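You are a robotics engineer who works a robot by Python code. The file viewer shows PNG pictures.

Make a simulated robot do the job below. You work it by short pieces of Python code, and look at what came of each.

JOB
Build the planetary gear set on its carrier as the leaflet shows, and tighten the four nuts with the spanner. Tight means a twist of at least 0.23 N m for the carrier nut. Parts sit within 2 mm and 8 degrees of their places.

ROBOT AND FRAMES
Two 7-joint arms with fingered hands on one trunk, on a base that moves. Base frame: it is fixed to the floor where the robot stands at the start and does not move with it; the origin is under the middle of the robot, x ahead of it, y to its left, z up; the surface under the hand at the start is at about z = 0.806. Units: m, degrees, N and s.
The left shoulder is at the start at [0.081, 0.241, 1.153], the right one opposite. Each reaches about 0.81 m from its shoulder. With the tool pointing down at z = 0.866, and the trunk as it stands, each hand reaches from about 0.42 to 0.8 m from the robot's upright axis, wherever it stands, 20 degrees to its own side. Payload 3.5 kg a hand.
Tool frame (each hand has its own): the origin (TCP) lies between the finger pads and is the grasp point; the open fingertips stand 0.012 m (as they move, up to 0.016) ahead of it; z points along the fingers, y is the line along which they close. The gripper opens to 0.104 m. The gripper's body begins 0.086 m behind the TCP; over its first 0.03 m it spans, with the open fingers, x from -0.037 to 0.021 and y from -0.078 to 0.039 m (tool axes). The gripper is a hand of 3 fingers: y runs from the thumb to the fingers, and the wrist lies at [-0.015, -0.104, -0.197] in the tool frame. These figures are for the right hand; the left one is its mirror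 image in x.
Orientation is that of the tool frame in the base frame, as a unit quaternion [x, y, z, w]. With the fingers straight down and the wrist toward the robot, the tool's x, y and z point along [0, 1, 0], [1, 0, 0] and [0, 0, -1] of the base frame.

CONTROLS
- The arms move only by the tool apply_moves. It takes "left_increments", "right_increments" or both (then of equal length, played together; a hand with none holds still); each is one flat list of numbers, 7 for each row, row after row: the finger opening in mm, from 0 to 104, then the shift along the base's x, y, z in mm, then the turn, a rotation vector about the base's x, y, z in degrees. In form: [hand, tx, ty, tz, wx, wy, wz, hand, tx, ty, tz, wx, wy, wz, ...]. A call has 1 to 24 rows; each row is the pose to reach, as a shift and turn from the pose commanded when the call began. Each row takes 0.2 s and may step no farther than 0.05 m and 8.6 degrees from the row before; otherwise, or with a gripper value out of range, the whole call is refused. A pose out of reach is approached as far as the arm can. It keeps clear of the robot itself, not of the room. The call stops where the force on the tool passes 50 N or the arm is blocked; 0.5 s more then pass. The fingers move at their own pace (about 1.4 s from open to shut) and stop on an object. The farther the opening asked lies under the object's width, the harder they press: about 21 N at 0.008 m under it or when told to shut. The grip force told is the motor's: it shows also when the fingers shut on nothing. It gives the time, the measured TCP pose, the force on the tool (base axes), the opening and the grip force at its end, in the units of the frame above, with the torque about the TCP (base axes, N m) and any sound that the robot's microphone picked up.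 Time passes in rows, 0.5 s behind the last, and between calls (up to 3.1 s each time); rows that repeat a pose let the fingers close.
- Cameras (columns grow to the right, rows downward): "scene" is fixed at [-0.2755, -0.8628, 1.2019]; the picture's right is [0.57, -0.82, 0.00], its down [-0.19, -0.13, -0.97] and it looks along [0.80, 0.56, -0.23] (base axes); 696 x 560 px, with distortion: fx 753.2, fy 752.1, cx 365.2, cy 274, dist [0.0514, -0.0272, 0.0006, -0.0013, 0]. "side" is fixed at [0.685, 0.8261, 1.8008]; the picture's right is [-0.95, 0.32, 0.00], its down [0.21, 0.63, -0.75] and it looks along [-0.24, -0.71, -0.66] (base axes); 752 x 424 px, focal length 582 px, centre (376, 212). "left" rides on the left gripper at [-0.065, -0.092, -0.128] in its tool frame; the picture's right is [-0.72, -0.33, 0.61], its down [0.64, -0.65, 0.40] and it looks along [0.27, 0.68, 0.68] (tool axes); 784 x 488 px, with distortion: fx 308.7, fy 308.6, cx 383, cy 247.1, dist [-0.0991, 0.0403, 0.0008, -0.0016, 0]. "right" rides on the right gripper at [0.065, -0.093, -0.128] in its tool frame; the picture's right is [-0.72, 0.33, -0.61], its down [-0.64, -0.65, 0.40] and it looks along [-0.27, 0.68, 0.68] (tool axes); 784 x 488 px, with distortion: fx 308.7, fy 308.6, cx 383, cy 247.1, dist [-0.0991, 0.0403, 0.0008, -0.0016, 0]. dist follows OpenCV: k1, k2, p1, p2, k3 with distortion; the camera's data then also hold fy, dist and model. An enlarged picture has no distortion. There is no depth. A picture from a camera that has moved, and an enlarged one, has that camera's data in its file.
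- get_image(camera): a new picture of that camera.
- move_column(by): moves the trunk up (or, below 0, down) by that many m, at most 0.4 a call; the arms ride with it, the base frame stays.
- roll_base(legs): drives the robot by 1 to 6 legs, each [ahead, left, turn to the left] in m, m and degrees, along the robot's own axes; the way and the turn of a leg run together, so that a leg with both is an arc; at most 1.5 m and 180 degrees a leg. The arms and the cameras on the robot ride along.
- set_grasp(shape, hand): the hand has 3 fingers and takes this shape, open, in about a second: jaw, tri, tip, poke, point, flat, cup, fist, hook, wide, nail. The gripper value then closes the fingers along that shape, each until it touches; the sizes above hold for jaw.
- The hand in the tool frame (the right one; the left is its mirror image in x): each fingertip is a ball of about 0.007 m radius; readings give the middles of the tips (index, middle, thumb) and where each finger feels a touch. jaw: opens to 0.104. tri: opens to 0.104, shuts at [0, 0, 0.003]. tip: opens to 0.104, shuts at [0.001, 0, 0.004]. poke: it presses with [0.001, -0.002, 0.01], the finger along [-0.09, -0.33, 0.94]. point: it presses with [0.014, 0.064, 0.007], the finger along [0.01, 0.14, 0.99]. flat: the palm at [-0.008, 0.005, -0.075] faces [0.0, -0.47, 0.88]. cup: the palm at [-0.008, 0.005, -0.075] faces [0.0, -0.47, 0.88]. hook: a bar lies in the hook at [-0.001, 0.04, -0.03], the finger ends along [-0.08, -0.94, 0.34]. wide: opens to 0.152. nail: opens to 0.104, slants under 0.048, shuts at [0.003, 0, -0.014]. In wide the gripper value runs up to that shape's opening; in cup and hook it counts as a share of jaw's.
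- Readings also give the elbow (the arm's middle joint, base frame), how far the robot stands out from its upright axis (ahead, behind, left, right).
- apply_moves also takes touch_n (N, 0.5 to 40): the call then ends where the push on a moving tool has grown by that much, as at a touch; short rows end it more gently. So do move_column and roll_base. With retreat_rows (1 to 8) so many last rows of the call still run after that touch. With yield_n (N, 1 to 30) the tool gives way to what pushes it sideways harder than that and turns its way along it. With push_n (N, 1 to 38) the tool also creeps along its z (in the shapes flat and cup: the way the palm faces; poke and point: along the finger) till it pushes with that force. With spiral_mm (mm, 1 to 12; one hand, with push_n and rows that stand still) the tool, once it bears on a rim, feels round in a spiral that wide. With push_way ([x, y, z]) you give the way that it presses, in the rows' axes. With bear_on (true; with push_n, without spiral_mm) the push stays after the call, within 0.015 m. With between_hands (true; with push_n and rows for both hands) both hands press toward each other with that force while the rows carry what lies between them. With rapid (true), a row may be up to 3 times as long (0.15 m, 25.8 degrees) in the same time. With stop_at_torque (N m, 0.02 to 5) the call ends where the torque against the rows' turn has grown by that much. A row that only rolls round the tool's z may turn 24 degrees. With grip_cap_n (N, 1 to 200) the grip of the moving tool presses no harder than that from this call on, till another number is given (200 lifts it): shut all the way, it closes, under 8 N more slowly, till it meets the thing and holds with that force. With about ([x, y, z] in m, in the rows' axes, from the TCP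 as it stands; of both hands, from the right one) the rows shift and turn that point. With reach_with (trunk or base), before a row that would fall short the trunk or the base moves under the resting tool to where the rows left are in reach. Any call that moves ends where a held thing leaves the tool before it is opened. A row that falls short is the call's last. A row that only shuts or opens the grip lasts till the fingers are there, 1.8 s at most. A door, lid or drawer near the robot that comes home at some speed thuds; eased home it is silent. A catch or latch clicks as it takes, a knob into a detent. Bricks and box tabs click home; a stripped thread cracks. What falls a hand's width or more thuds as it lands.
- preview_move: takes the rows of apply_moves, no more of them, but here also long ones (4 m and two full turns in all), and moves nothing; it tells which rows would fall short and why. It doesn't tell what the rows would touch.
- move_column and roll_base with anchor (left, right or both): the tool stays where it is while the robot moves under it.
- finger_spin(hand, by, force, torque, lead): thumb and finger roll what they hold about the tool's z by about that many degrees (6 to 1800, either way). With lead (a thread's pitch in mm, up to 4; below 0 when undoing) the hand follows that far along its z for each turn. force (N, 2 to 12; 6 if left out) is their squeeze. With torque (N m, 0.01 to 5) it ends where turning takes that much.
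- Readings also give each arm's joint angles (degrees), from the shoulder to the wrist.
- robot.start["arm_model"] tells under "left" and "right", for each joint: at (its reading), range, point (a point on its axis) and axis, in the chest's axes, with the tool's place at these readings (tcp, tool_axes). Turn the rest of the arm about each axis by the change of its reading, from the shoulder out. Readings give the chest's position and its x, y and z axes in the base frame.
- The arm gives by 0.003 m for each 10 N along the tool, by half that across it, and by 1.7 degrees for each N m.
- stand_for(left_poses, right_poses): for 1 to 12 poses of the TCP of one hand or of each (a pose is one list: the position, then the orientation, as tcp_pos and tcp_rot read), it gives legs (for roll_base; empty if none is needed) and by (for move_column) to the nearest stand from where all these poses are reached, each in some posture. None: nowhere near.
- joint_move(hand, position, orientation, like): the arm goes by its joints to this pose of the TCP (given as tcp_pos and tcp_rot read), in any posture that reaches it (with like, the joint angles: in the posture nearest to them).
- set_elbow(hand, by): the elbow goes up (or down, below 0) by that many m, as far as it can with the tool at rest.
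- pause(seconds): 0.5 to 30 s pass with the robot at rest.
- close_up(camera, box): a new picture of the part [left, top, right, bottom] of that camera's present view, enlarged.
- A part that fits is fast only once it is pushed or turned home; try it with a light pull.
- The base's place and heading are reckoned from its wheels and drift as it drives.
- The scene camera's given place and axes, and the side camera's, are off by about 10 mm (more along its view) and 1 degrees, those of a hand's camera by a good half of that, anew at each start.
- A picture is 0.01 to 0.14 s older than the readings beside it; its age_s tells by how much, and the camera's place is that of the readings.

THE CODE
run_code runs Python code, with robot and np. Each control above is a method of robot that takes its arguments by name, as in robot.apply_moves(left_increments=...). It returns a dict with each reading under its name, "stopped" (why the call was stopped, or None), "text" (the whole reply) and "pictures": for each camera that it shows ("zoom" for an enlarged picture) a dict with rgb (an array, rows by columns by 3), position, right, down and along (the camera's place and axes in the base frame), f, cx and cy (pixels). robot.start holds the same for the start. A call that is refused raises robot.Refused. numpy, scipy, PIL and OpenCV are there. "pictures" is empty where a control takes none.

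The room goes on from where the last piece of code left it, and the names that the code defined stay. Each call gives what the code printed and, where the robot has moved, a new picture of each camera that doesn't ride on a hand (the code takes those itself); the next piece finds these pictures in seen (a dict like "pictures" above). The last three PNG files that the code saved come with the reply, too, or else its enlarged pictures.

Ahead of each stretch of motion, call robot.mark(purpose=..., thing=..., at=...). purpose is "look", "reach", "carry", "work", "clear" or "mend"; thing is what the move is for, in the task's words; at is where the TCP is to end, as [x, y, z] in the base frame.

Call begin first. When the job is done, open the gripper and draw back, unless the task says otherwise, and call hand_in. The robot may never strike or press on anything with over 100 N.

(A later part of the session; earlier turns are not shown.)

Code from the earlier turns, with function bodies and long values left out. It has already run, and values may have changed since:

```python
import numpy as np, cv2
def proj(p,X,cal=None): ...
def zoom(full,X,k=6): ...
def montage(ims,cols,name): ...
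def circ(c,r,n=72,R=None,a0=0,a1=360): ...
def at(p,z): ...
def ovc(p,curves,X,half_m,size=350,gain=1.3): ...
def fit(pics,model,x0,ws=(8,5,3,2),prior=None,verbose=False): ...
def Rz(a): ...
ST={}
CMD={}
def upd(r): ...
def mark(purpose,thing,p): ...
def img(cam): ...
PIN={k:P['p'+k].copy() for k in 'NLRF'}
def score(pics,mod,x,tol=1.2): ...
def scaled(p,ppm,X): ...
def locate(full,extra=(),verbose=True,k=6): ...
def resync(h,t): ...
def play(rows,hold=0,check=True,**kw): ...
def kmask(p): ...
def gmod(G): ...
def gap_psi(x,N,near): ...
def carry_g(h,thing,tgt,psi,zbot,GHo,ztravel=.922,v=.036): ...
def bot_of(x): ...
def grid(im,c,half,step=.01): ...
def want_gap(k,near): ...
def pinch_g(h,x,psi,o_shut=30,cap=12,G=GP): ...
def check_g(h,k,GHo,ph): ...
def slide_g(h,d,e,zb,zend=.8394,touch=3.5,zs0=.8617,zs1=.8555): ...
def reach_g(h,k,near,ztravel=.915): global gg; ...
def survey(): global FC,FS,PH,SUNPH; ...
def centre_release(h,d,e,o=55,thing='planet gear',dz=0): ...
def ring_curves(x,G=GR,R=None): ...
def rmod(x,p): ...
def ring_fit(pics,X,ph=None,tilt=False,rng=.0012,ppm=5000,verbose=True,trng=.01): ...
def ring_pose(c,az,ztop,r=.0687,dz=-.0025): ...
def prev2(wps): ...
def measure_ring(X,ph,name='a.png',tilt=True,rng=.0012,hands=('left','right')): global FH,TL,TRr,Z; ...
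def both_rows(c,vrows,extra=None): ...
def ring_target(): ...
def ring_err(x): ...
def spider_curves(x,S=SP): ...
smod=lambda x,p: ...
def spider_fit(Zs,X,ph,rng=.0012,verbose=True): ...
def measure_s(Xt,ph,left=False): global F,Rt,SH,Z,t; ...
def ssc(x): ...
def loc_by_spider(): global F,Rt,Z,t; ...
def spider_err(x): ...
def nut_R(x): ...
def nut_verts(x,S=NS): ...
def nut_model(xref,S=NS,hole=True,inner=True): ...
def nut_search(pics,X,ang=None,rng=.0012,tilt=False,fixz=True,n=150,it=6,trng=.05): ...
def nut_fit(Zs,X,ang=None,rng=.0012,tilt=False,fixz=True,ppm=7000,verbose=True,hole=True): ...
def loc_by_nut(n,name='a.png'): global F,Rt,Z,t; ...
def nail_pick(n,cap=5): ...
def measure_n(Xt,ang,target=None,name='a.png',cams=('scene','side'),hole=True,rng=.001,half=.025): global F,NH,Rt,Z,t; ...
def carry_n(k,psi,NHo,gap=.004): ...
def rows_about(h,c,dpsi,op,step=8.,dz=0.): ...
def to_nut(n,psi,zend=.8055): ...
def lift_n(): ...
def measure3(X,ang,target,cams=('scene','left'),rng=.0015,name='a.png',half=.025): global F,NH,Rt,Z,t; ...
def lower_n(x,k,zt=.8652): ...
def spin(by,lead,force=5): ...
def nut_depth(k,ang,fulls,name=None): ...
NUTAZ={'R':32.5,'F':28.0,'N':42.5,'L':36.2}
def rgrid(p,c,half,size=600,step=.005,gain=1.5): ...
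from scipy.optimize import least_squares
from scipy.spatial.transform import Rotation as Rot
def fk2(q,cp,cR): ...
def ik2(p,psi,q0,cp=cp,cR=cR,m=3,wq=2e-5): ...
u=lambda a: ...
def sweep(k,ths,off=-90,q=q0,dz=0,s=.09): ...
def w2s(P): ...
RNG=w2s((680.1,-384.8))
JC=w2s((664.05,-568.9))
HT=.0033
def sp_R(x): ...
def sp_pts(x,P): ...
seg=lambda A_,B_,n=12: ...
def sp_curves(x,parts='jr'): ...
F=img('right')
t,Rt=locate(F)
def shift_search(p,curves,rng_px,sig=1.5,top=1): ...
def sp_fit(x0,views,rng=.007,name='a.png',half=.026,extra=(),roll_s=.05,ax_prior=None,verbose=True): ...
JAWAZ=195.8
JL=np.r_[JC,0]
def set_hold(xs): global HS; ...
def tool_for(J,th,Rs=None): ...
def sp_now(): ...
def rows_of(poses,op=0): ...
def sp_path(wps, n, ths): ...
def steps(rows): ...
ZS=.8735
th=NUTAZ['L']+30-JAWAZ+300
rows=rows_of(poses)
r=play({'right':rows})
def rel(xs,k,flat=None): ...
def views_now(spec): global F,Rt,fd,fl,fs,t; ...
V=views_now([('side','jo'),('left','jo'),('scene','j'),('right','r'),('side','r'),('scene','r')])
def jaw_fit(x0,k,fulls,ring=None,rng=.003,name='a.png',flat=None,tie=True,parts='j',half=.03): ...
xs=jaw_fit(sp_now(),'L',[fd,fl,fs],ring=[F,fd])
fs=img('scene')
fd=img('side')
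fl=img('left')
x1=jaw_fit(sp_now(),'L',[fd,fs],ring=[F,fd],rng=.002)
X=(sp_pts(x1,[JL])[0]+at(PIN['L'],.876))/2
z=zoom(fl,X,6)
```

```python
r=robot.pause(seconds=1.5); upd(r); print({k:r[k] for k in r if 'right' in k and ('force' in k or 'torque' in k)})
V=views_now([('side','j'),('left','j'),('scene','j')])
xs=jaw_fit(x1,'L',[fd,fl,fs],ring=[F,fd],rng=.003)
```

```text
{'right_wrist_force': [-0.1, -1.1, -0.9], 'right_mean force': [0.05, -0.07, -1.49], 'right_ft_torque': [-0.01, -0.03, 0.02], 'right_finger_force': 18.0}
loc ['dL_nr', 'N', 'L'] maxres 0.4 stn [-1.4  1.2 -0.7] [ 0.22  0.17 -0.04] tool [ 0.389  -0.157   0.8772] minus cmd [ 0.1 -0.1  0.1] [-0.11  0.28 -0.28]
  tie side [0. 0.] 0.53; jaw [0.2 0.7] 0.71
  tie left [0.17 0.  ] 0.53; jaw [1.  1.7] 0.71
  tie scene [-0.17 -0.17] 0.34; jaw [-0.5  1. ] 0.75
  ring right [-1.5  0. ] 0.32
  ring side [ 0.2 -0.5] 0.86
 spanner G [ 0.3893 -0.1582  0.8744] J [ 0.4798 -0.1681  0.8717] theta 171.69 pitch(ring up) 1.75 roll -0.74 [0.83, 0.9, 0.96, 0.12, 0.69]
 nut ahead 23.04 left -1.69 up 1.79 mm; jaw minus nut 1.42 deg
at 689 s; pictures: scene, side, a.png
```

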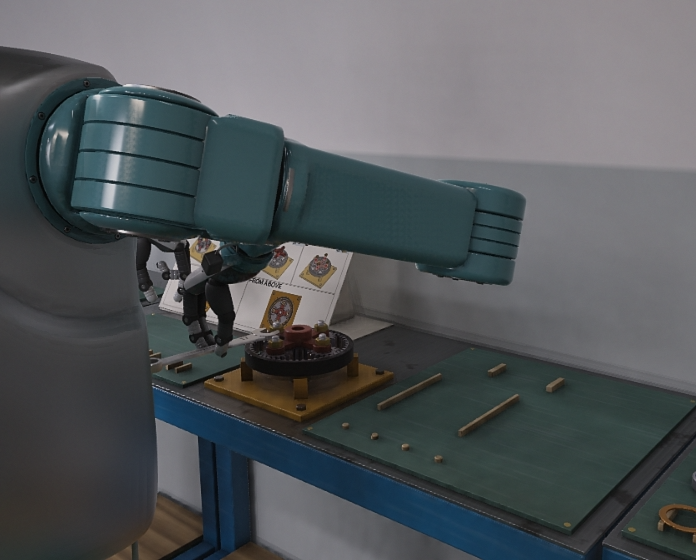

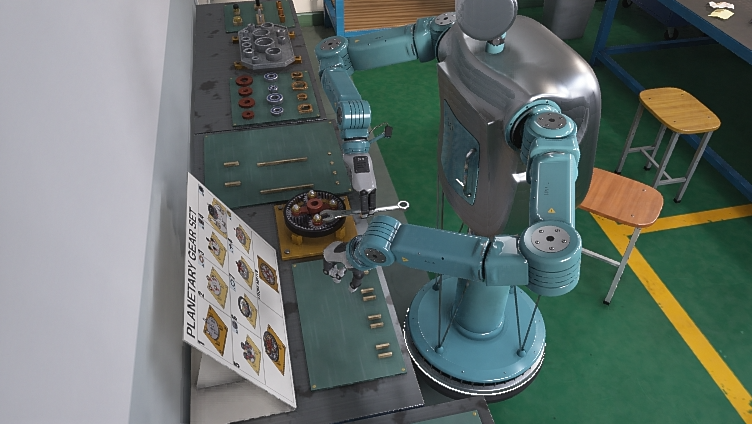

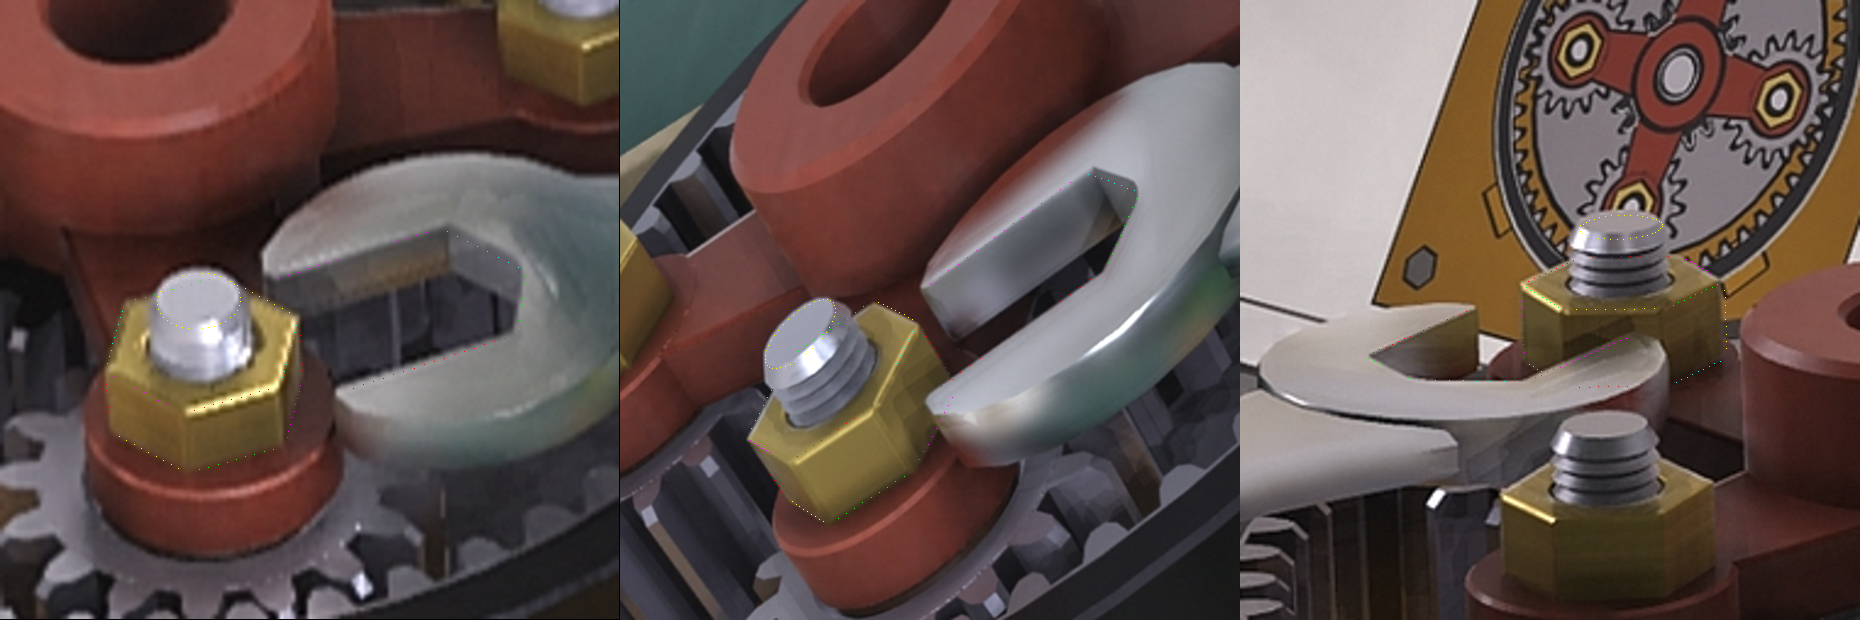

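```python
def slide_on(xs,k,th,zs=.8738,over=.0003,step=.0028,pre=2,tn=3,hold=2,lat=0.):
    set_hold(xs); aj=th+JAWAZ; J0=sp_pts(xs,[JL])[0]; s0=(at(PIN[k],0)-at(J0,0))@u(aj); P=at(PIN[k],zs)+lat*u(aj+90)
    s1=min(s0,.0215); ss=[s1]+list(np.linspace(s1,-over,int(np.ceil((s1+over)/step))+1)[1:]); poses=[tool_for(P-s*u(aj),th) for s in ss]
    p0,R0=CMD['right']; p1,R1=poses[0]; rv=Rot.from_matrix(R1@R0.T).as_rotvec()
    poses=[(p0+(p1-p0)*w,Rot.from_rotvec(rv*w).as_matrix()@R0) for w in np.linspace(0,1,pre+1)[1:-1]]+poses
    rows=rows_of(poses+[poses[-1]]*hold); print(len(rows),steps(rows))
    r=play({'right':rows},touch_n=tn); print(r.get('right_mean force'),r.get('right_touch')); return r
mark('work','left nut, spanner',tool_for(at(PIN['L'],ZS),th)[0])
r=slide_on(xs,'L',th)
V=views_now([('side','j'),('left','j'),('scene','j')]); resync('right',t)
xs=jaw_fit(sp_now(),'L',[fd,fl,fs],ring=[F,fd],rng=.003,tie=2)
```

```text
12 (np.float64(2.7), np.float64(1.2))
t=691.3 right tcp [ 0.4119 -0.1515  0.8781] psi 80.6 err [-0.5  1.7  1.7] [-0.1 -0.2 -0.1] F [-4.1, 0.0, -1.0] T [-0.01, 0.02, -0.01] open 0.0147 grip 18.2 | stopped: None
[-2.02, 0.32, -1.15] [[0.0087, 0.0083, 0.0036], [-0.0098, 0.0077, 0.0031], [-0.001, -0.0095, 0.0026]]
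loc ['N', 'L'] maxres 0.2 stn [-1.7  0.2 -0.9] [ 0.03  0.01 -0.02] tool [ 0.4115 -0.1511  0.8761] minus cmd [-1.   2.1 -0.3] [-0.12 -0.17 -0.15]
  tie side [0. 0.] 0.49; jaw [ 0. -1.] 0.6
  tie left [-0.17 -0.5 ] 0.28; jaw [ 0.7 -2.7] 0.54
  tie scene [-0.33 -0.33] 0.33; jaw [ 0.7 -0.3] 0.6
  ring right [ 0.2 -0.8] 0.5
  ring side [0.5 0.7] 0.84
 spanner G [ 0.4113 -0.1527  0.8739] J [ 0.5012 -0.1668  0.8745] theta 169.03 pitch(ring up) -0.44 roll 0.53 [0.83, 0.54, 0.88, 0.59, 0.98]
 nut ahead 1.61 left -0.12 up -1.03 mm; jaw minus nut -1.24 deg
at 691 s; pictures: scene, side, a.png
```

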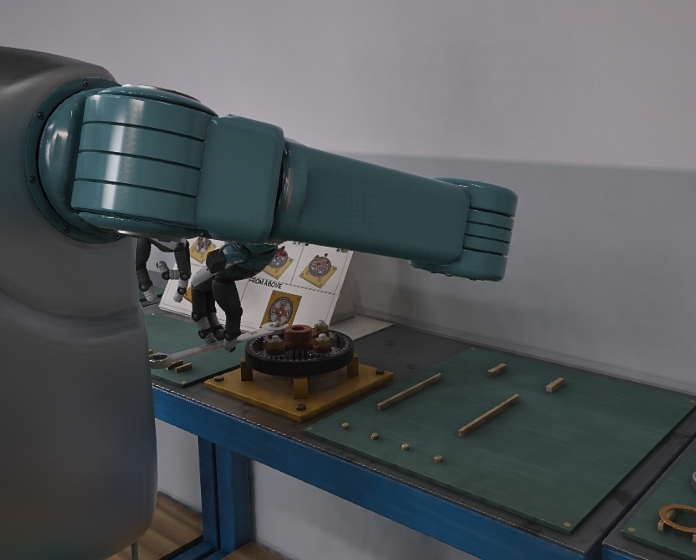

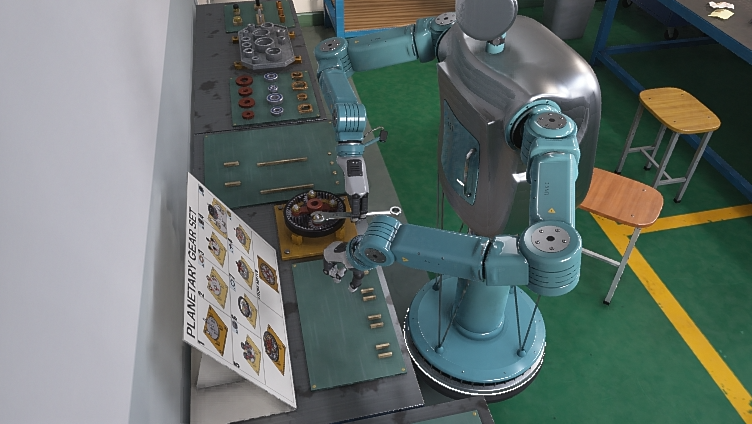

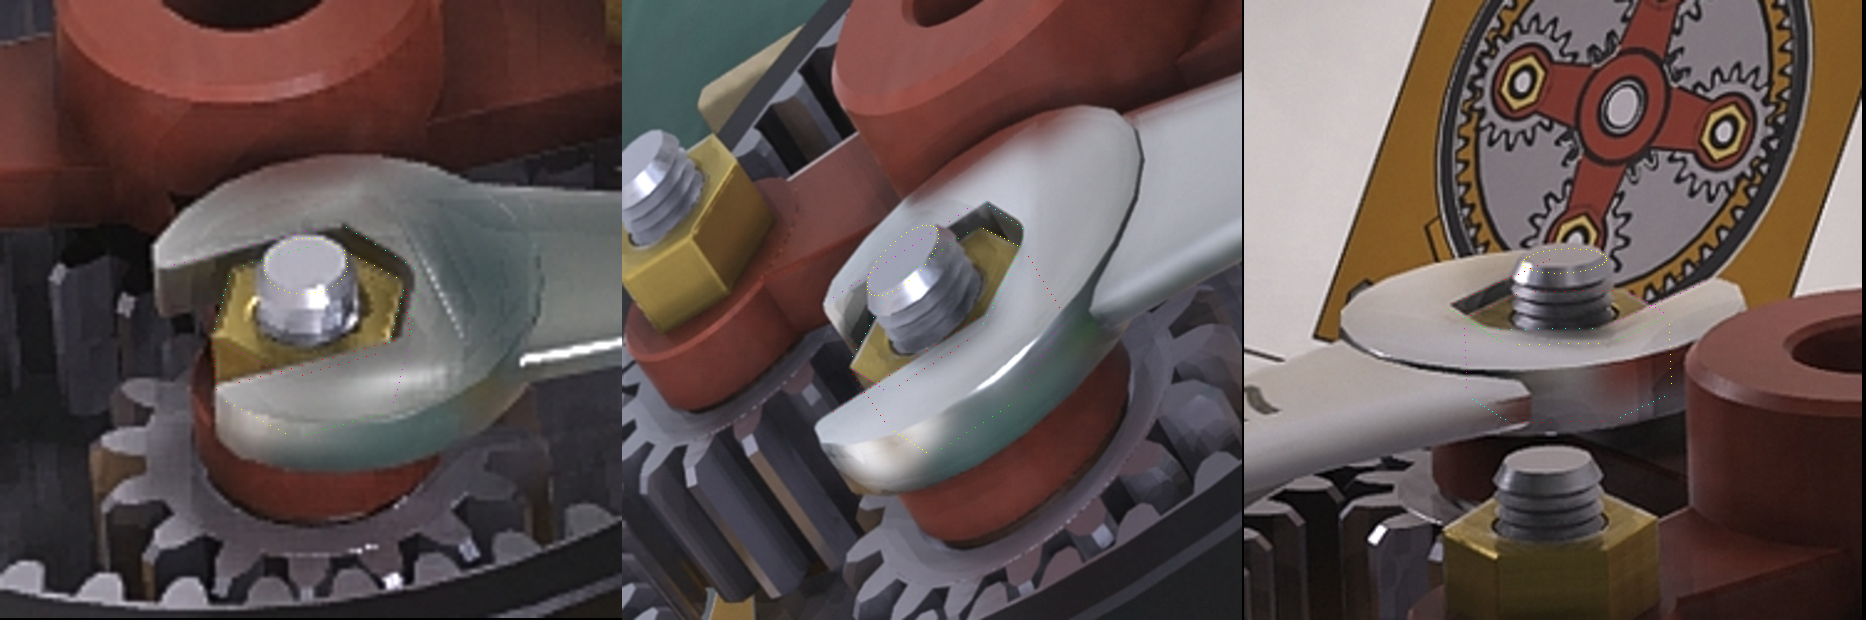

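```python
F0=np.array([.05,-.07,-1.49])
def twist(r,k):
    Fm=np.array(r.get('right_mean force') or r['right_wrist_force'])-F0; arm=at(CMD['right'][0],0)-at(PIN[k],0); a=arm/np.linalg.norm(arm); Tz=r['right_ft_torque'][2]
    m=np.cross(arm,Fm)[2]; print(' lever %.1f az %.1f | radial %.2f tangential %.2f up %.2f | twist %.3f + %.2f'%(np.linalg.norm(arm)*1000,np.degrees(np.arctan2(a[1],a[0]))%360,Fm@a,np.cross(a,Fm)[2],Fm[2],m,Tz),'(mean)' if r.get('right_mean force') else '(single)', r.get('sound') or r.get('sounds') or ''); return m
def swing(k,d,step,tn=None,dz=0,out=0,hold=4,**kw):
    p0,R0=CMD['right']; c=at(PIN[k],p0[2]); n=int(np.ceil(abs(d)/step)); a=(p0-c)/np.linalg.norm(p0-c); poses=[]
    for i in range(1,n+1):
        w=min(1,i/3); Q=Rz(-d*i/n); poses.append((c+Q@(p0-c+a*out*w)+[0,0,dz*w],Q@R0))
    rows=rows_of(poses+[poses[-1]]*hold)
    if tn: kw['touch_n']=tn
    r=play({'right':rows},**kw)
    if r['stopped'] and hold: r=robot.pause(seconds=.8); upd(r)
    twist(r,k); return r
r=swing('L',14,.8,tn=2.2,dz=-.0008,out=.0008)
print([k for k in r if 'right' not in k and 'left' not in k])
```

```text
t=695.9 right tcp [ 0.418  -0.132   0.8759] psi 66.5 err [ 0.7 -2.8  0.6] [ 0.  -0.1 -0.2] F [-0.5, -1.3, -1.9] T [-0.01, 0.02, 0.03] open 0.0146 grip 18.1 | stopped: None
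 lever 93.5 az 156.3 | radial -0.26 tangential 0.84 up 0.17 | twist 0.078 + 0.03 (mean) 
['stopped', 'text', 'clock', 'robot x, y, heading', 'stands out', 'chest position', 'chest axes', 'pictures']
at 696 s; pictures: scene, side
```

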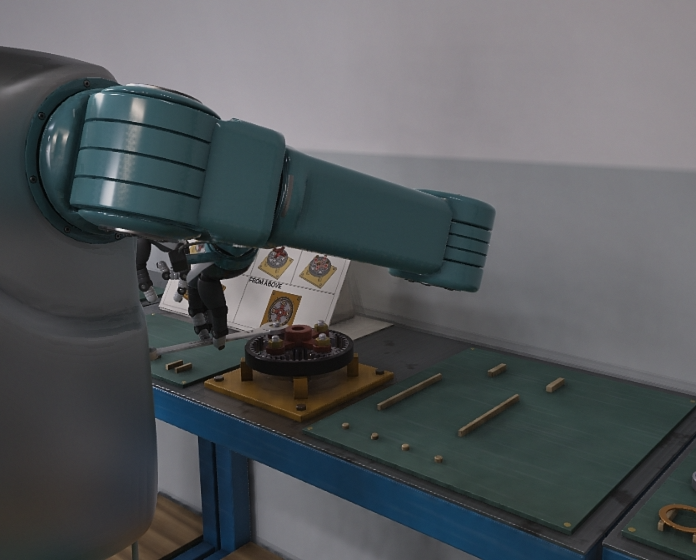

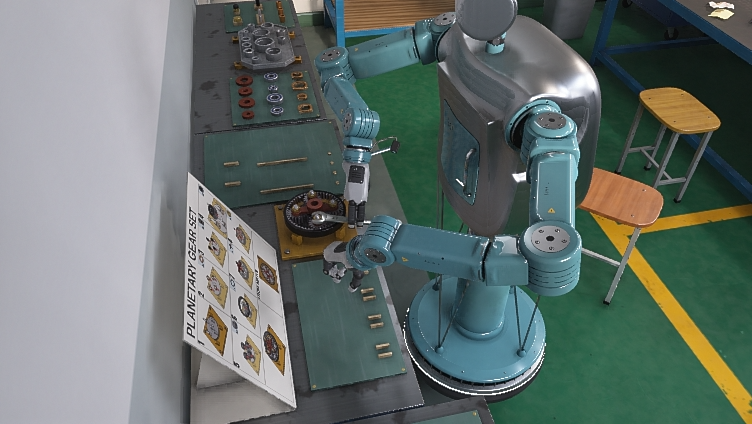

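```python
V=views_now([('side','j'),('left','j'),('scene','j')]); resync('right',t)
xs=jaw_fit(sp_now(),'L',[fd,fs],ring=[F,fd],rng=.003,tie=2,name='b.png')
r=swing('L',16,.9,tn=2.2)
V=views_now([('side','j'),('left','j'),('scene','j')]); resync('right',t)
set_hold(xs) if False else None
xs=jaw_fit(sp_now(),'L',[fd,fs,fl],ring=[F,fd],rng=.003,tie=2)
```

```text
loc ['L'] maxres 0.1 stn [-0.8  0.  -1.7] [-0.    0.06  0.  ] tool [ 0.4185 -0.1302  0.8744] minus cmd [ 1.2 -1.  -0.9] [ 0.11 -0.02 -0.09]
  tie side [0. 0.] 0.53; jaw [-0.5 -1.3] 0.55
  tie scene [-0.5  -0.33] 0.33; jaw [-0.5 -1.3] 0.54
  ring right [-1.   0.3] 0.4
  ring side [2.5 0. ] 0.33
 spanner G [ 0.4188 -0.1322  0.8689] J [ 0.503  -0.1664  0.8744] theta 155.95 pitch(ring up) -3.40 roll -1.32 [0.98, 0.62, 0.22, 0.53]
 nut ahead -0.13 left -0.42 up -0.86 mm; jaw minus nut -14.31 deg
t=700.5 right tcp [ 0.4313 -0.1091  0.8763] psi 50.5 err [-0.5 -0.8  1.9] [-0.   0.1 -0.2] F [-1.2, -0.5, -1.3] T [-0.01, 0.02, 0.07] open 0.0142 grip 17.9 | stopped: None
 lever 92.0 az 140.5 | radial 1.39 tangential 1.02 up 0.08 | twist 0.093 + 0.07 (mean) 
loc ['dL_nr', 'L', 'F'] maxres 1.1 stn [-2.6  0.4 -0.9] [ 0.12  0.03 -0.1 ] tool [ 0.4302 -0.1085  0.8759] minus cmd [-1.6 -0.2  1.5] [ 0.07  0.21 -0.28]
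  tie side [0. 0.] 0.58; jaw [ 0.3 -0.5] 0.54
  tie scene [ 1.   -0.33] 0.33; jaw [ 0.  -0.7] 0.55
  tie left [-0.33  0.5 ] 0.14; jaw [-0.7 -1.5] 0.36
  ring right [-1.   0.5] 0.39
  ring side [-1.8 -3. ] 0.25
 spanner G [ 0.4286 -0.1119  0.8726] J [ 0.5017 -0.1662  0.8745] theta 141.34 pitch(ring up) -1.18 roll -0.19 [0.9, 0.85, 0.52, 0.1, 0.22]
 nut ahead 1.31 left -0.07 up -1.02 mm; jaw minus nut -28.92 deg
at 701 s; pictures: scene, side, b.png, a.png
```

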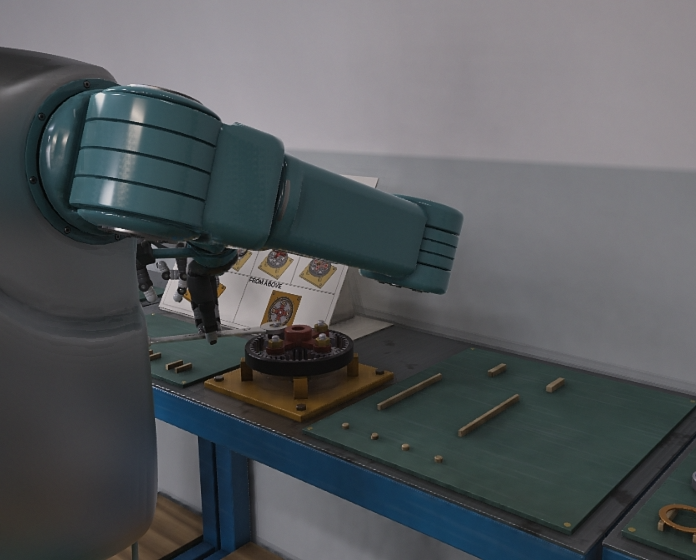

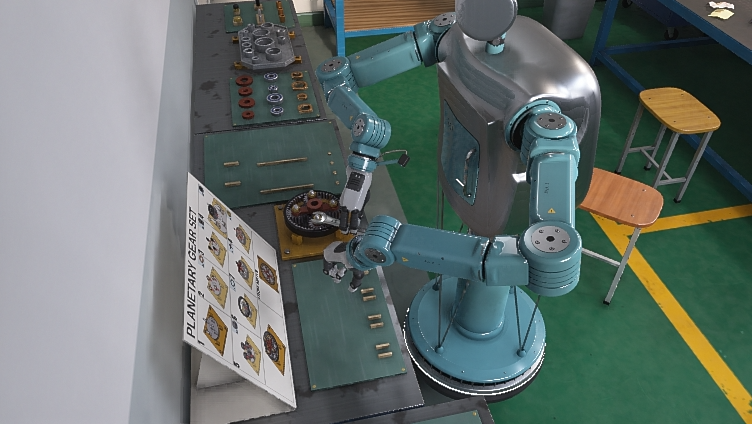

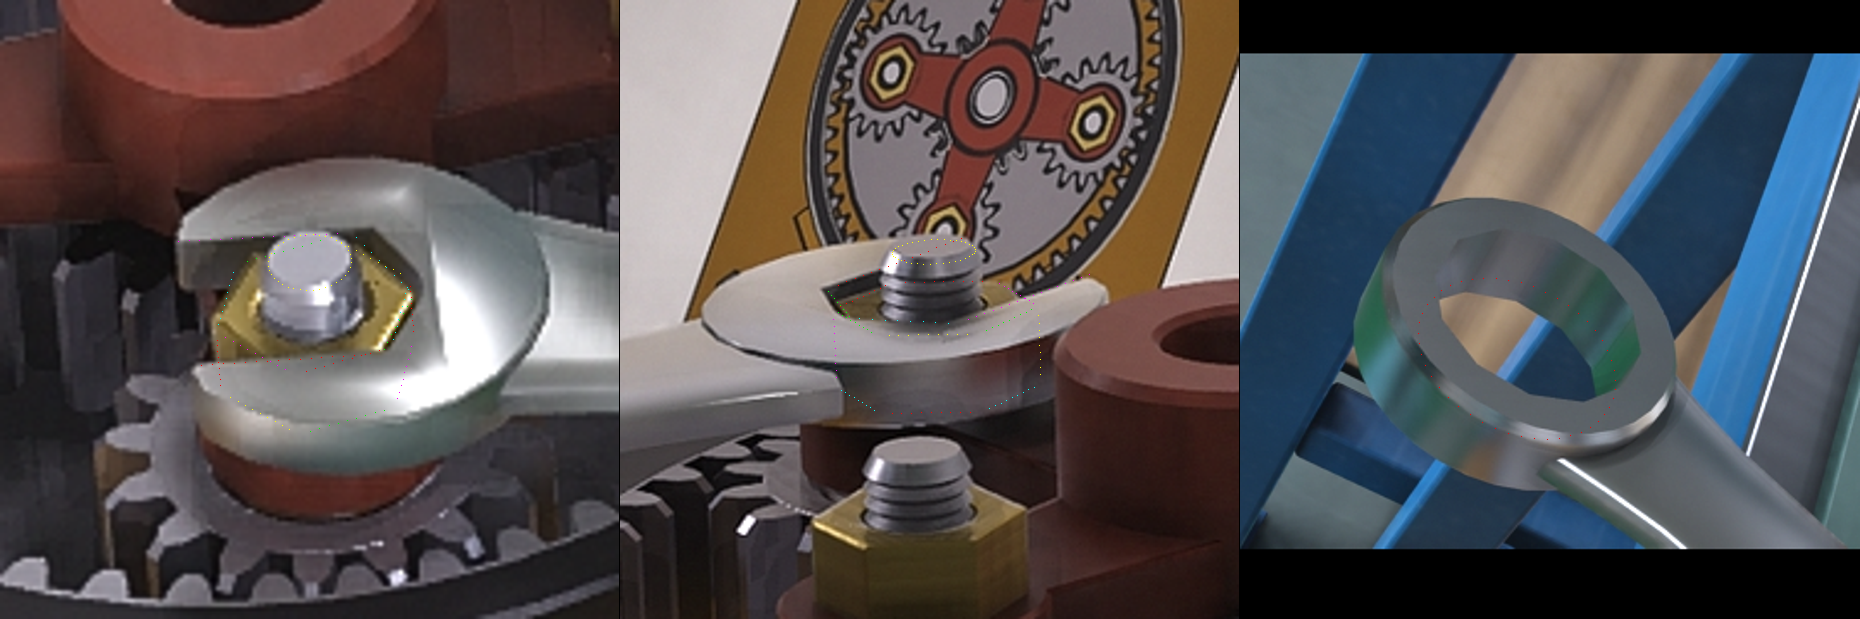

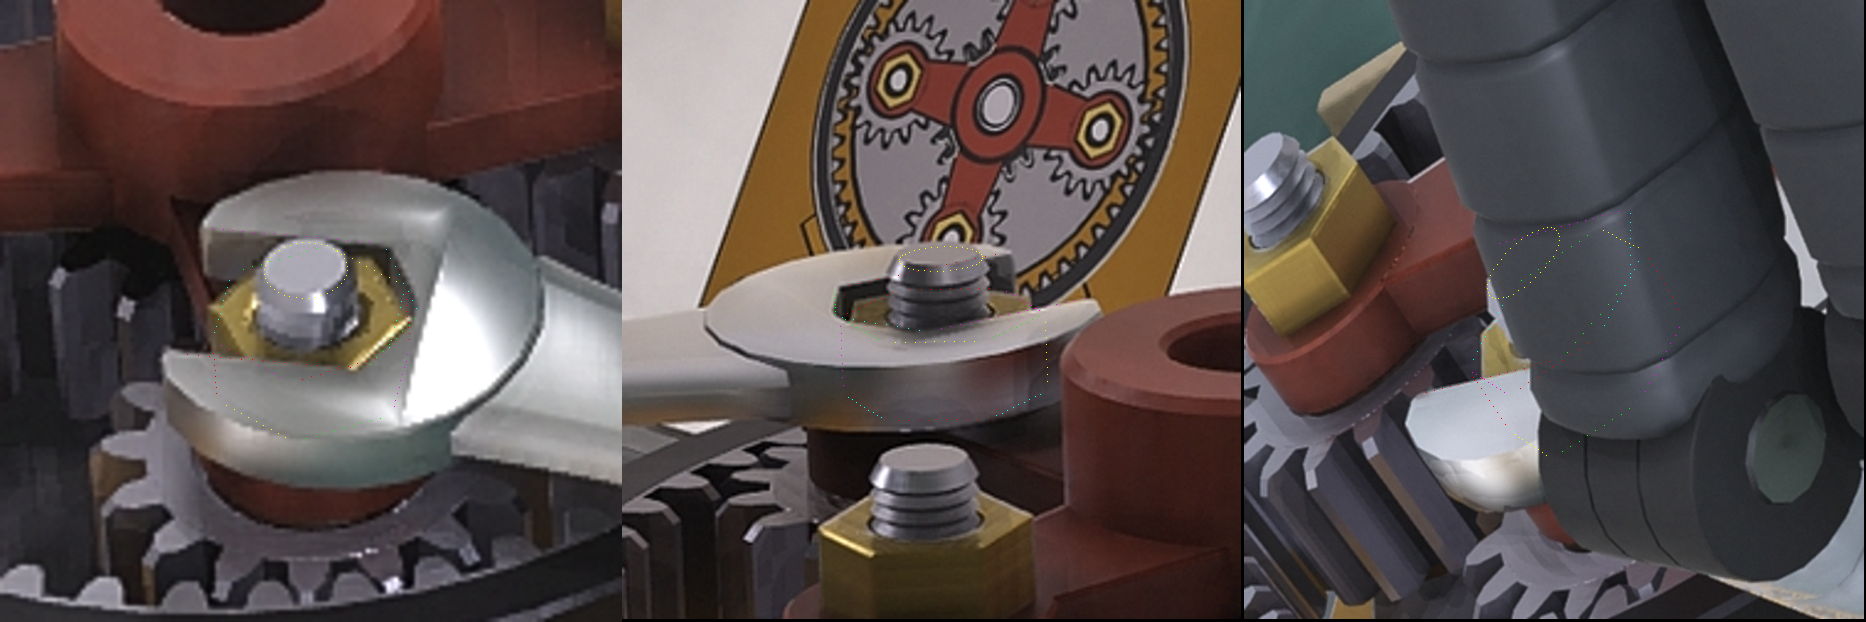

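```python
r=swing('L',24,1.3,tn=2.5,hold=5)
for i in range(3): print(robot.get_image(camera='side').get('right_ft_torque'))
V=views_now([('side','j'),('scene','j')]); resync('right',t)
xs=jaw_fit(sp_now(),'L',[fd,fs],ring=[F],rng=.003,tie=2)
```

```text
t=705.5 right tcp [ 0.4605 -0.0844  0.8764] psi 26.4 err [ 0.3 -0.4  0.5] [-0.3  0.  -0.3] F [-3.2, 1.3, -1.1] T [0.01, 0.03, 0.05] open 0.0141 grip 18.4 | stopped: None
 lever 93.1 az 117.3 | radial 1.87 tangential 2.76 up -0.09 | twist 0.257 + 0.05 (mean) 
None
None
None
loc ['dL_nr', 'L', 'F'] maxres 0.7 stn [-1.8  0.4 -1.8] [ 0.07 -0.01 -0.1 ] tool [ 0.4603 -0.084   0.8756] minus cmd [ 0.1  0.1 -0.2] [-0.14  0.11 -0.27]
  tie side [0. 0.] 0.58; jaw [ 0.5 -0.7] 0.54
  tie scene [ 0.17 -0.5 ] 0.3; jaw [-0.5 -0.8] 0.51
  ring right [-1.3  0.7] 0.43
 spanner G [ 0.4587 -0.0852  0.8718] J [ 0.5017 -0.1655  0.8743] theta 116.14 pitch(ring up) -1.59 roll -0.19 [0.83, 0.77, 0.14]
 nut ahead 1.74 left 0.00 up -0.80 mm; jaw minus nut 5.87 deg
at 706 s; pictures: scene, side, a.png
```

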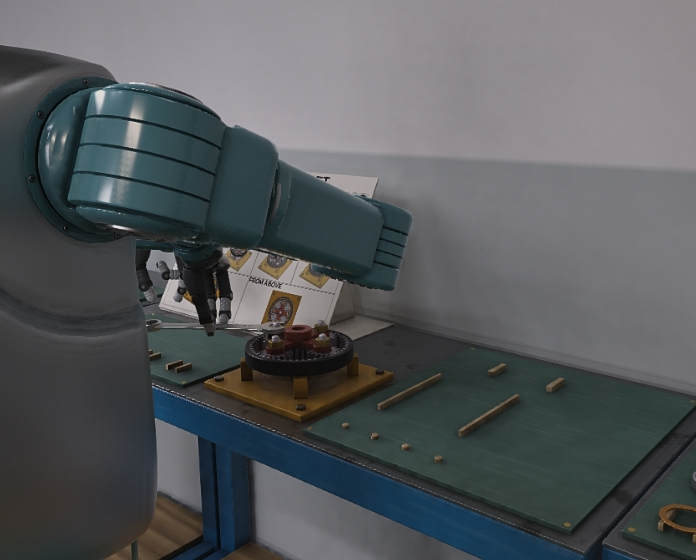

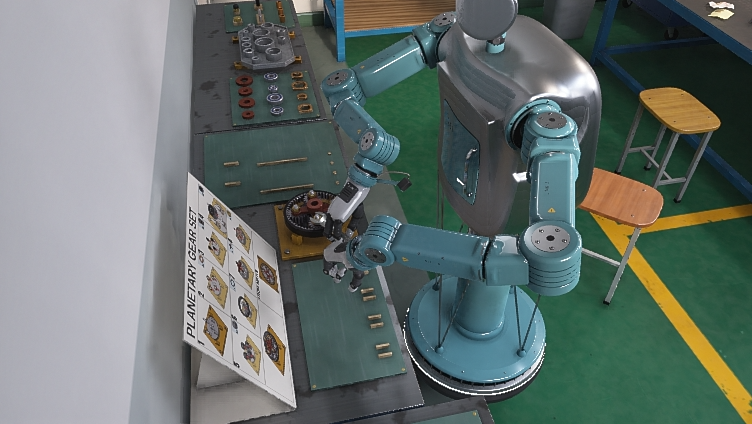

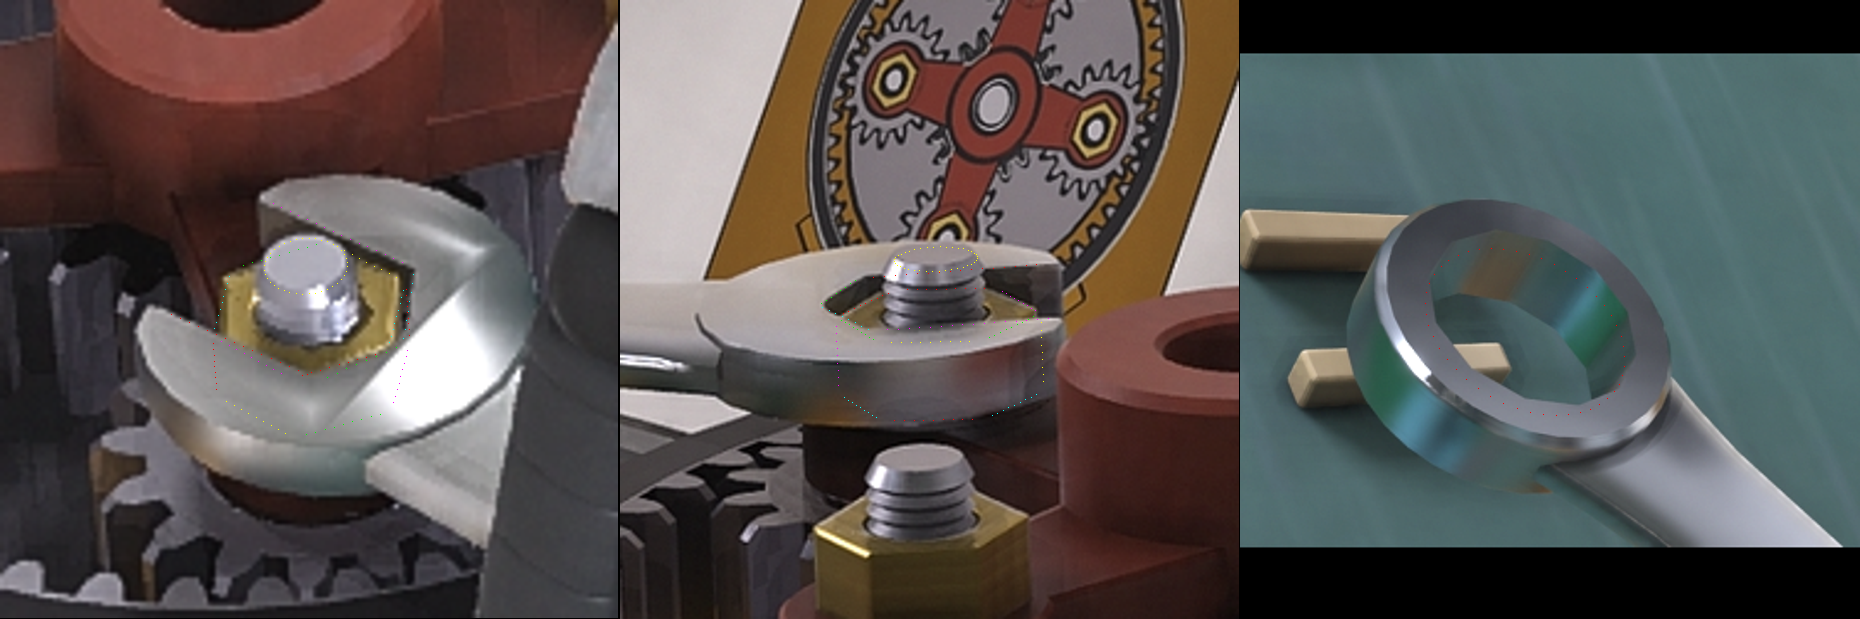

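```python
r=swing('L',10,1.3,tn=2.0,hold=5,out=.0005)
```

```text
t=708.3 right tcp [ 0.4761 -0.0788  0.8758] psi 16.4 err [ 0.9 -1.4  0.2] [-0.1  0.1 -0.3] F [-3.1, 1.2, -2.0] T [0.02, -0.01, 0.04] open 0.0128 grip 18.1 | stopped: None
 lever 93.6 az 107.2 | radial 1.52 tangential 2.72 up 0.30 | twist 0.255 + 0.04 (mean)
at 708 s; pictures: scene, side
```

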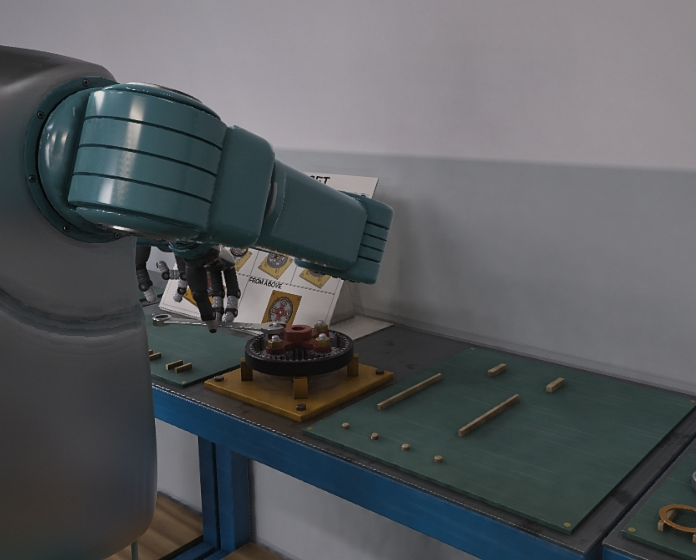

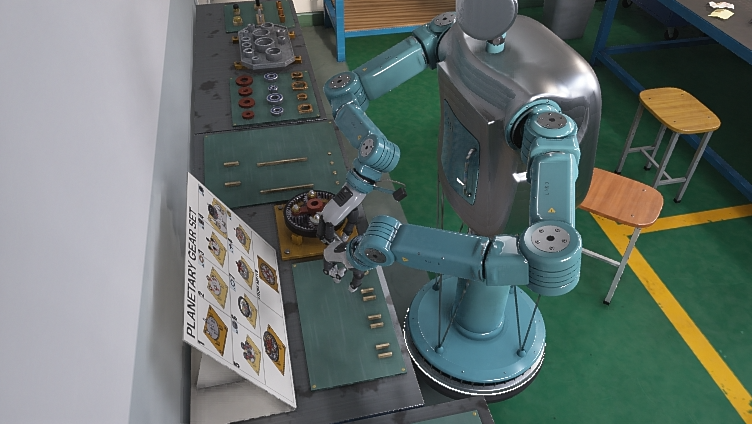

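```python
print(r['text'][r['text'].find('right_tcp_pos'):])
V=views_now([('side','j'),('scene','j'),('left','j')]); resync('right',t)
xs=jaw_fit(sp_now(),'L',[fd,fs],ring=[F],rng=.003,tie=2,parts='jo')
Gp=t+Rt@[0,0,.003]; Rg=sp_pts(xs,[np.r_[RNG,0]])[0]
montage([ovc(zoom(F,Gp,3),[],Gp,.03,size=600),ovc(zoom(fs,Gp),[],Gp,.03,size=600),ovc(zoom(fl,Gp,4),[],Gp,.03,size=600),ovc(zoom(fs,Rg),sp_curves(xs,'r'),Rg,.03,size=600),ovc(zoom(fl,Rg,3),sp_curves(xs,'r'),Rg,.03,size=600),ovc(zoom(F,Rg,3),sp_curves(xs,'r'),Rg,.03,size=600)],3,'b.png')
```

```text
right_tcp_pos: [0.4761, -0.0788, 0.8758]
right_tcp_rot: [0.599, 0.8, -0.011, 0.033]
right_wrist_force: [-3.1, 1.2, -2.0]
right_mean force: [-3.0, 0.58, -1.19]
right_ft_torque: [0.02, -0.01, 0.04]
right_opening: 0.0128
right_finger_force: 18.1
right_shape: tri
right_fingertips: [[0.008, 0.0119, 0.004], [-0.0087, 0.0125, 0.0036], [-0.0009, -0.0151, 0.0028]]
right_touch: [[0.0076, 0.0081, 0.0044], [-0.0092, 0.0079, 0.0032], [-0.001, -0.0104, 0.0034]]
right_joint angles: [80.0, -1.9, -85.6, 94.2, 32.3, -90.4, 74.4]
right_elbow: [0.3639, -0.3898, 1.054]
right joints allow a turn about the tool's z of: [60.0, -130.0]
trunk travel left (down, up): [-0.248, 0.506]
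robot x, y, heading: [0.002, -0.19, 0.2]
stands out: [0.542, 0.24, 0.571, 0.295]
chest position: [0.0634, -0.189, 1.1536]
chest axes: [[0.9851, 0.0029, -0.1721], [-0.0029, 1.0, -0.0001], [0.1721, 0.0006, 0.9851]]
loc ['dL_nr', 'L', 'F'] maxres 0.6 stn [-1.3  0.8 -1.6] [ 0.05 -0.07 -0.18] tool [ 0.4751 -0.078   0.8752] minus cmd [-0.  -0.6 -0.4] [-0.06  0.16 -0.25]
  tie side [0. 0.] 0.58; jaw [ 0.  -0.7] 0.43
  tie scene [-0.33  0.83] 0.31; jaw [-0.8 -1.2] 0.45
  ring right [-2.2  1.3] 0.49
 spanner G [ 0.4732 -0.0789  0.8715] J [ 0.5019 -0.1653  0.8743] theta 106.33 pitch(ring up) -1.77 roll 0.29 [0.58, 0.66, 0.04]
 nut ahead 1.79 left -0.03 up -0.81 mm; jaw minus nut -3.94 deg
at 708 s; pictures: a.png, b.png
```

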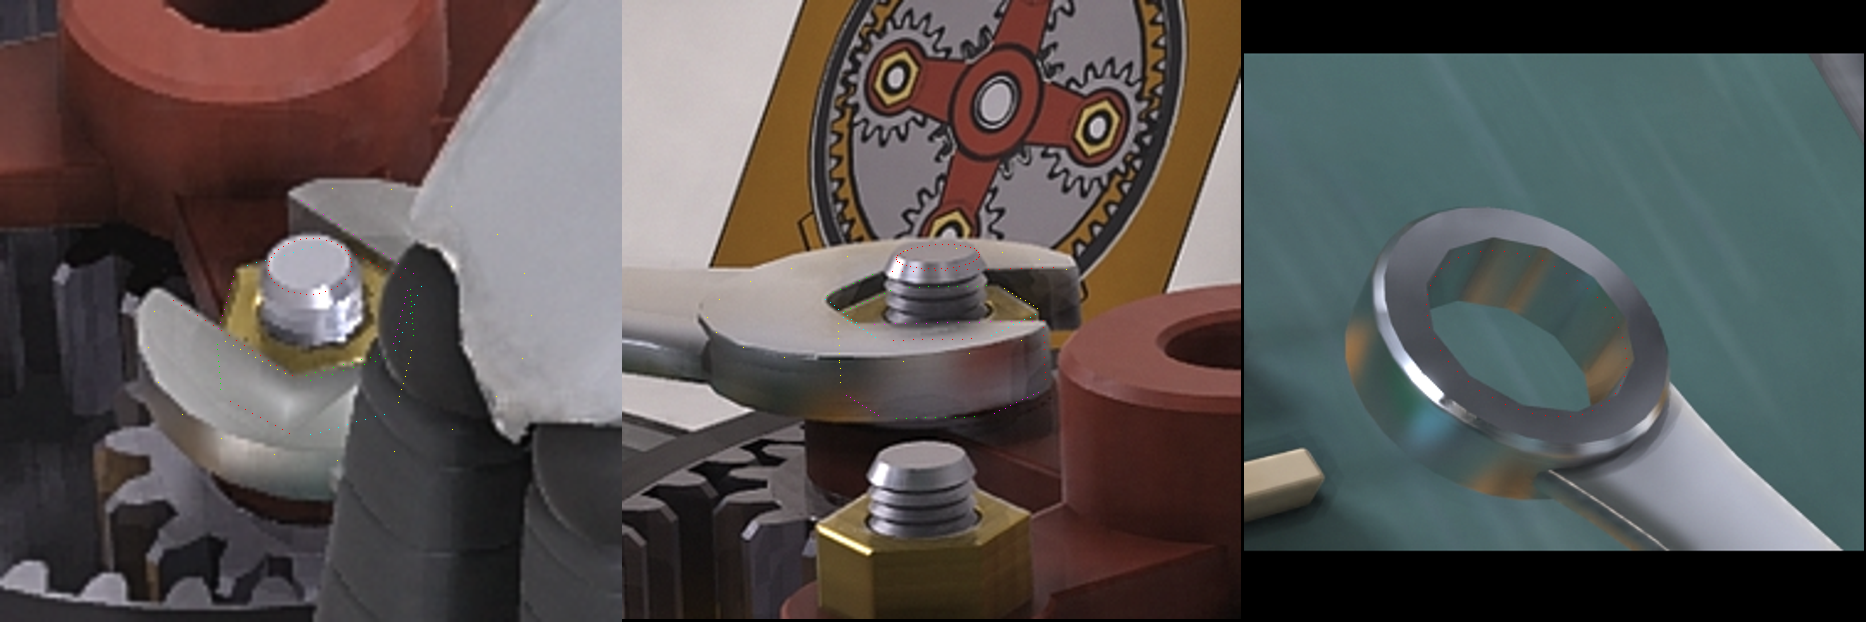

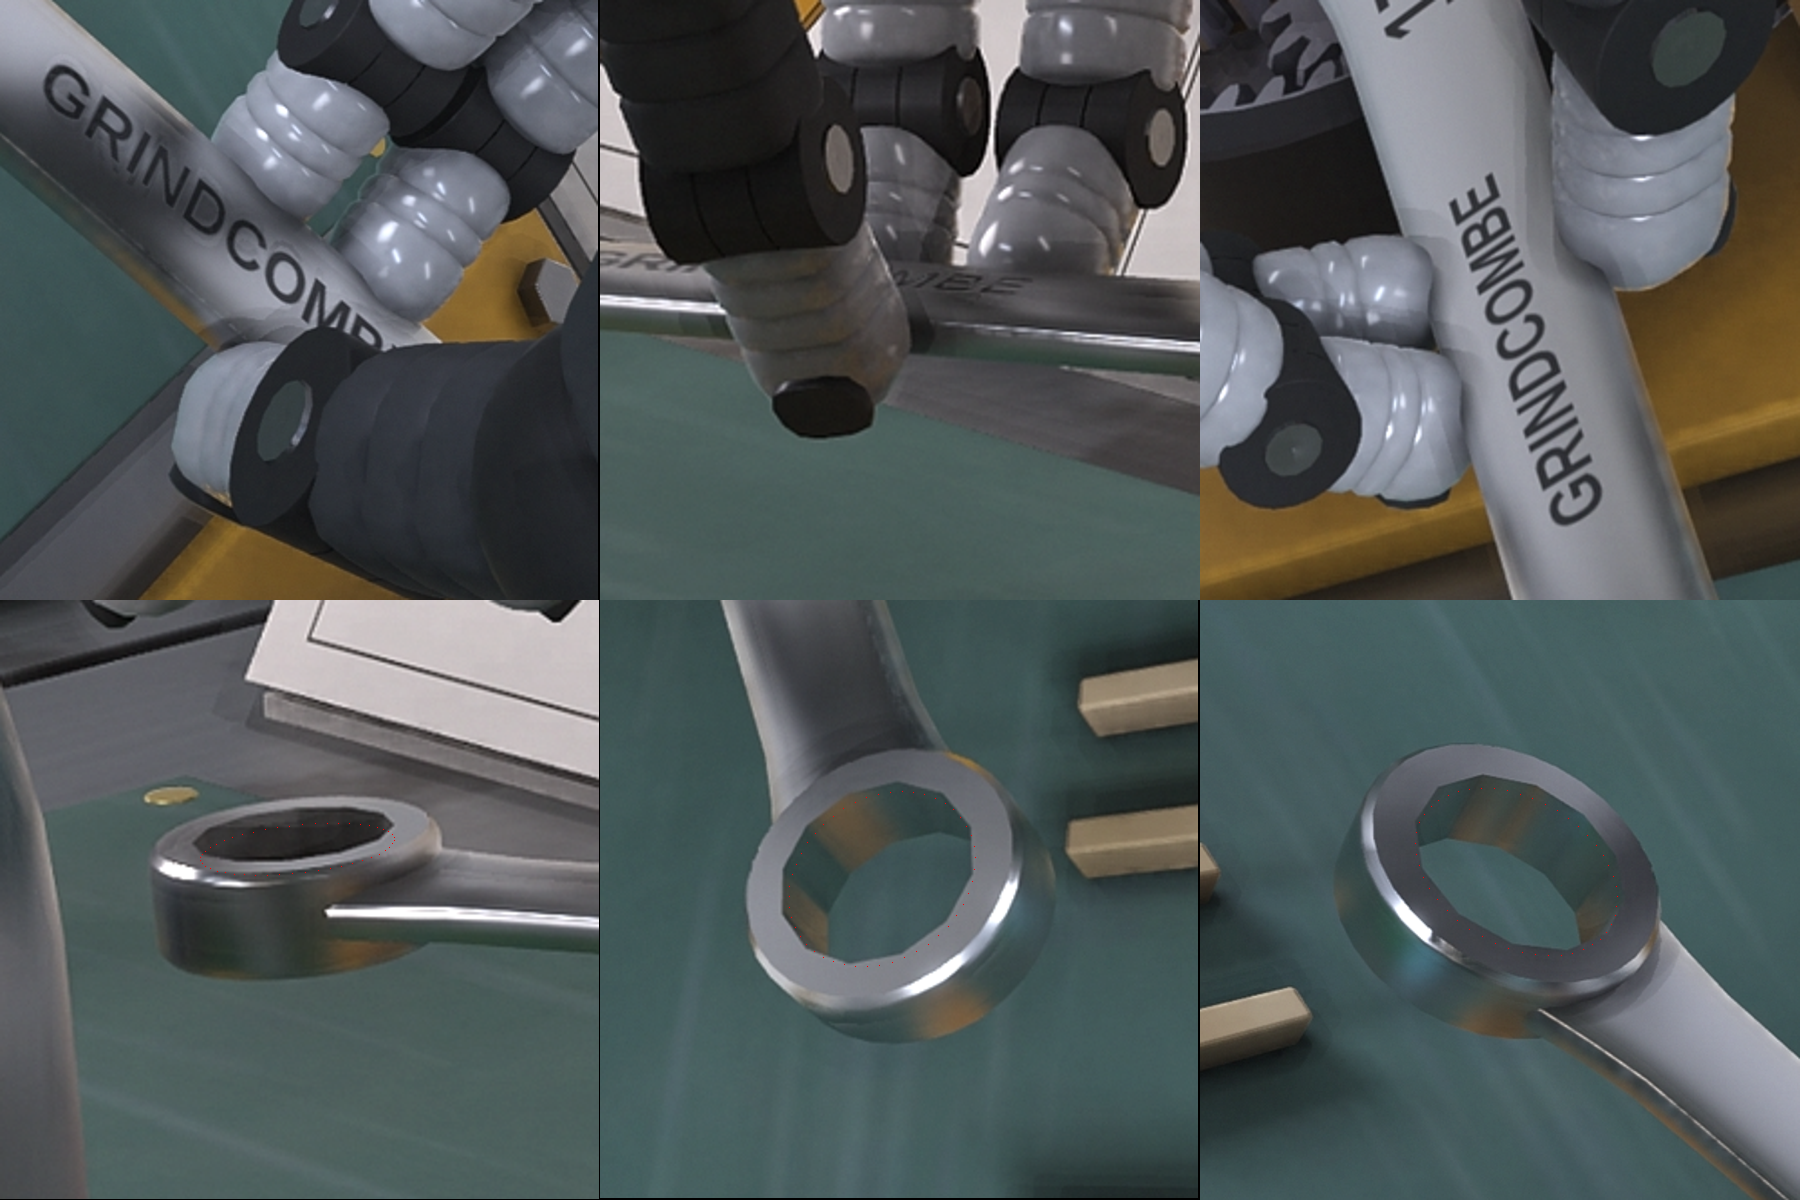

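```python
r=robot.pause(seconds=2); upd(r); twist(r,'L'); print(r['right_ft_torque'],r['right_wrist_force'])
```

```text
lever 93.0 az 107.3 | radial 1.79 tangential 2.99 up 0.39 | twist 0.278 + 0.05 (mean) 
[0.04, 0.01, 0.05] [-2.4, 1.1, -0.3]
at 710 s; pictures: scene, side
```

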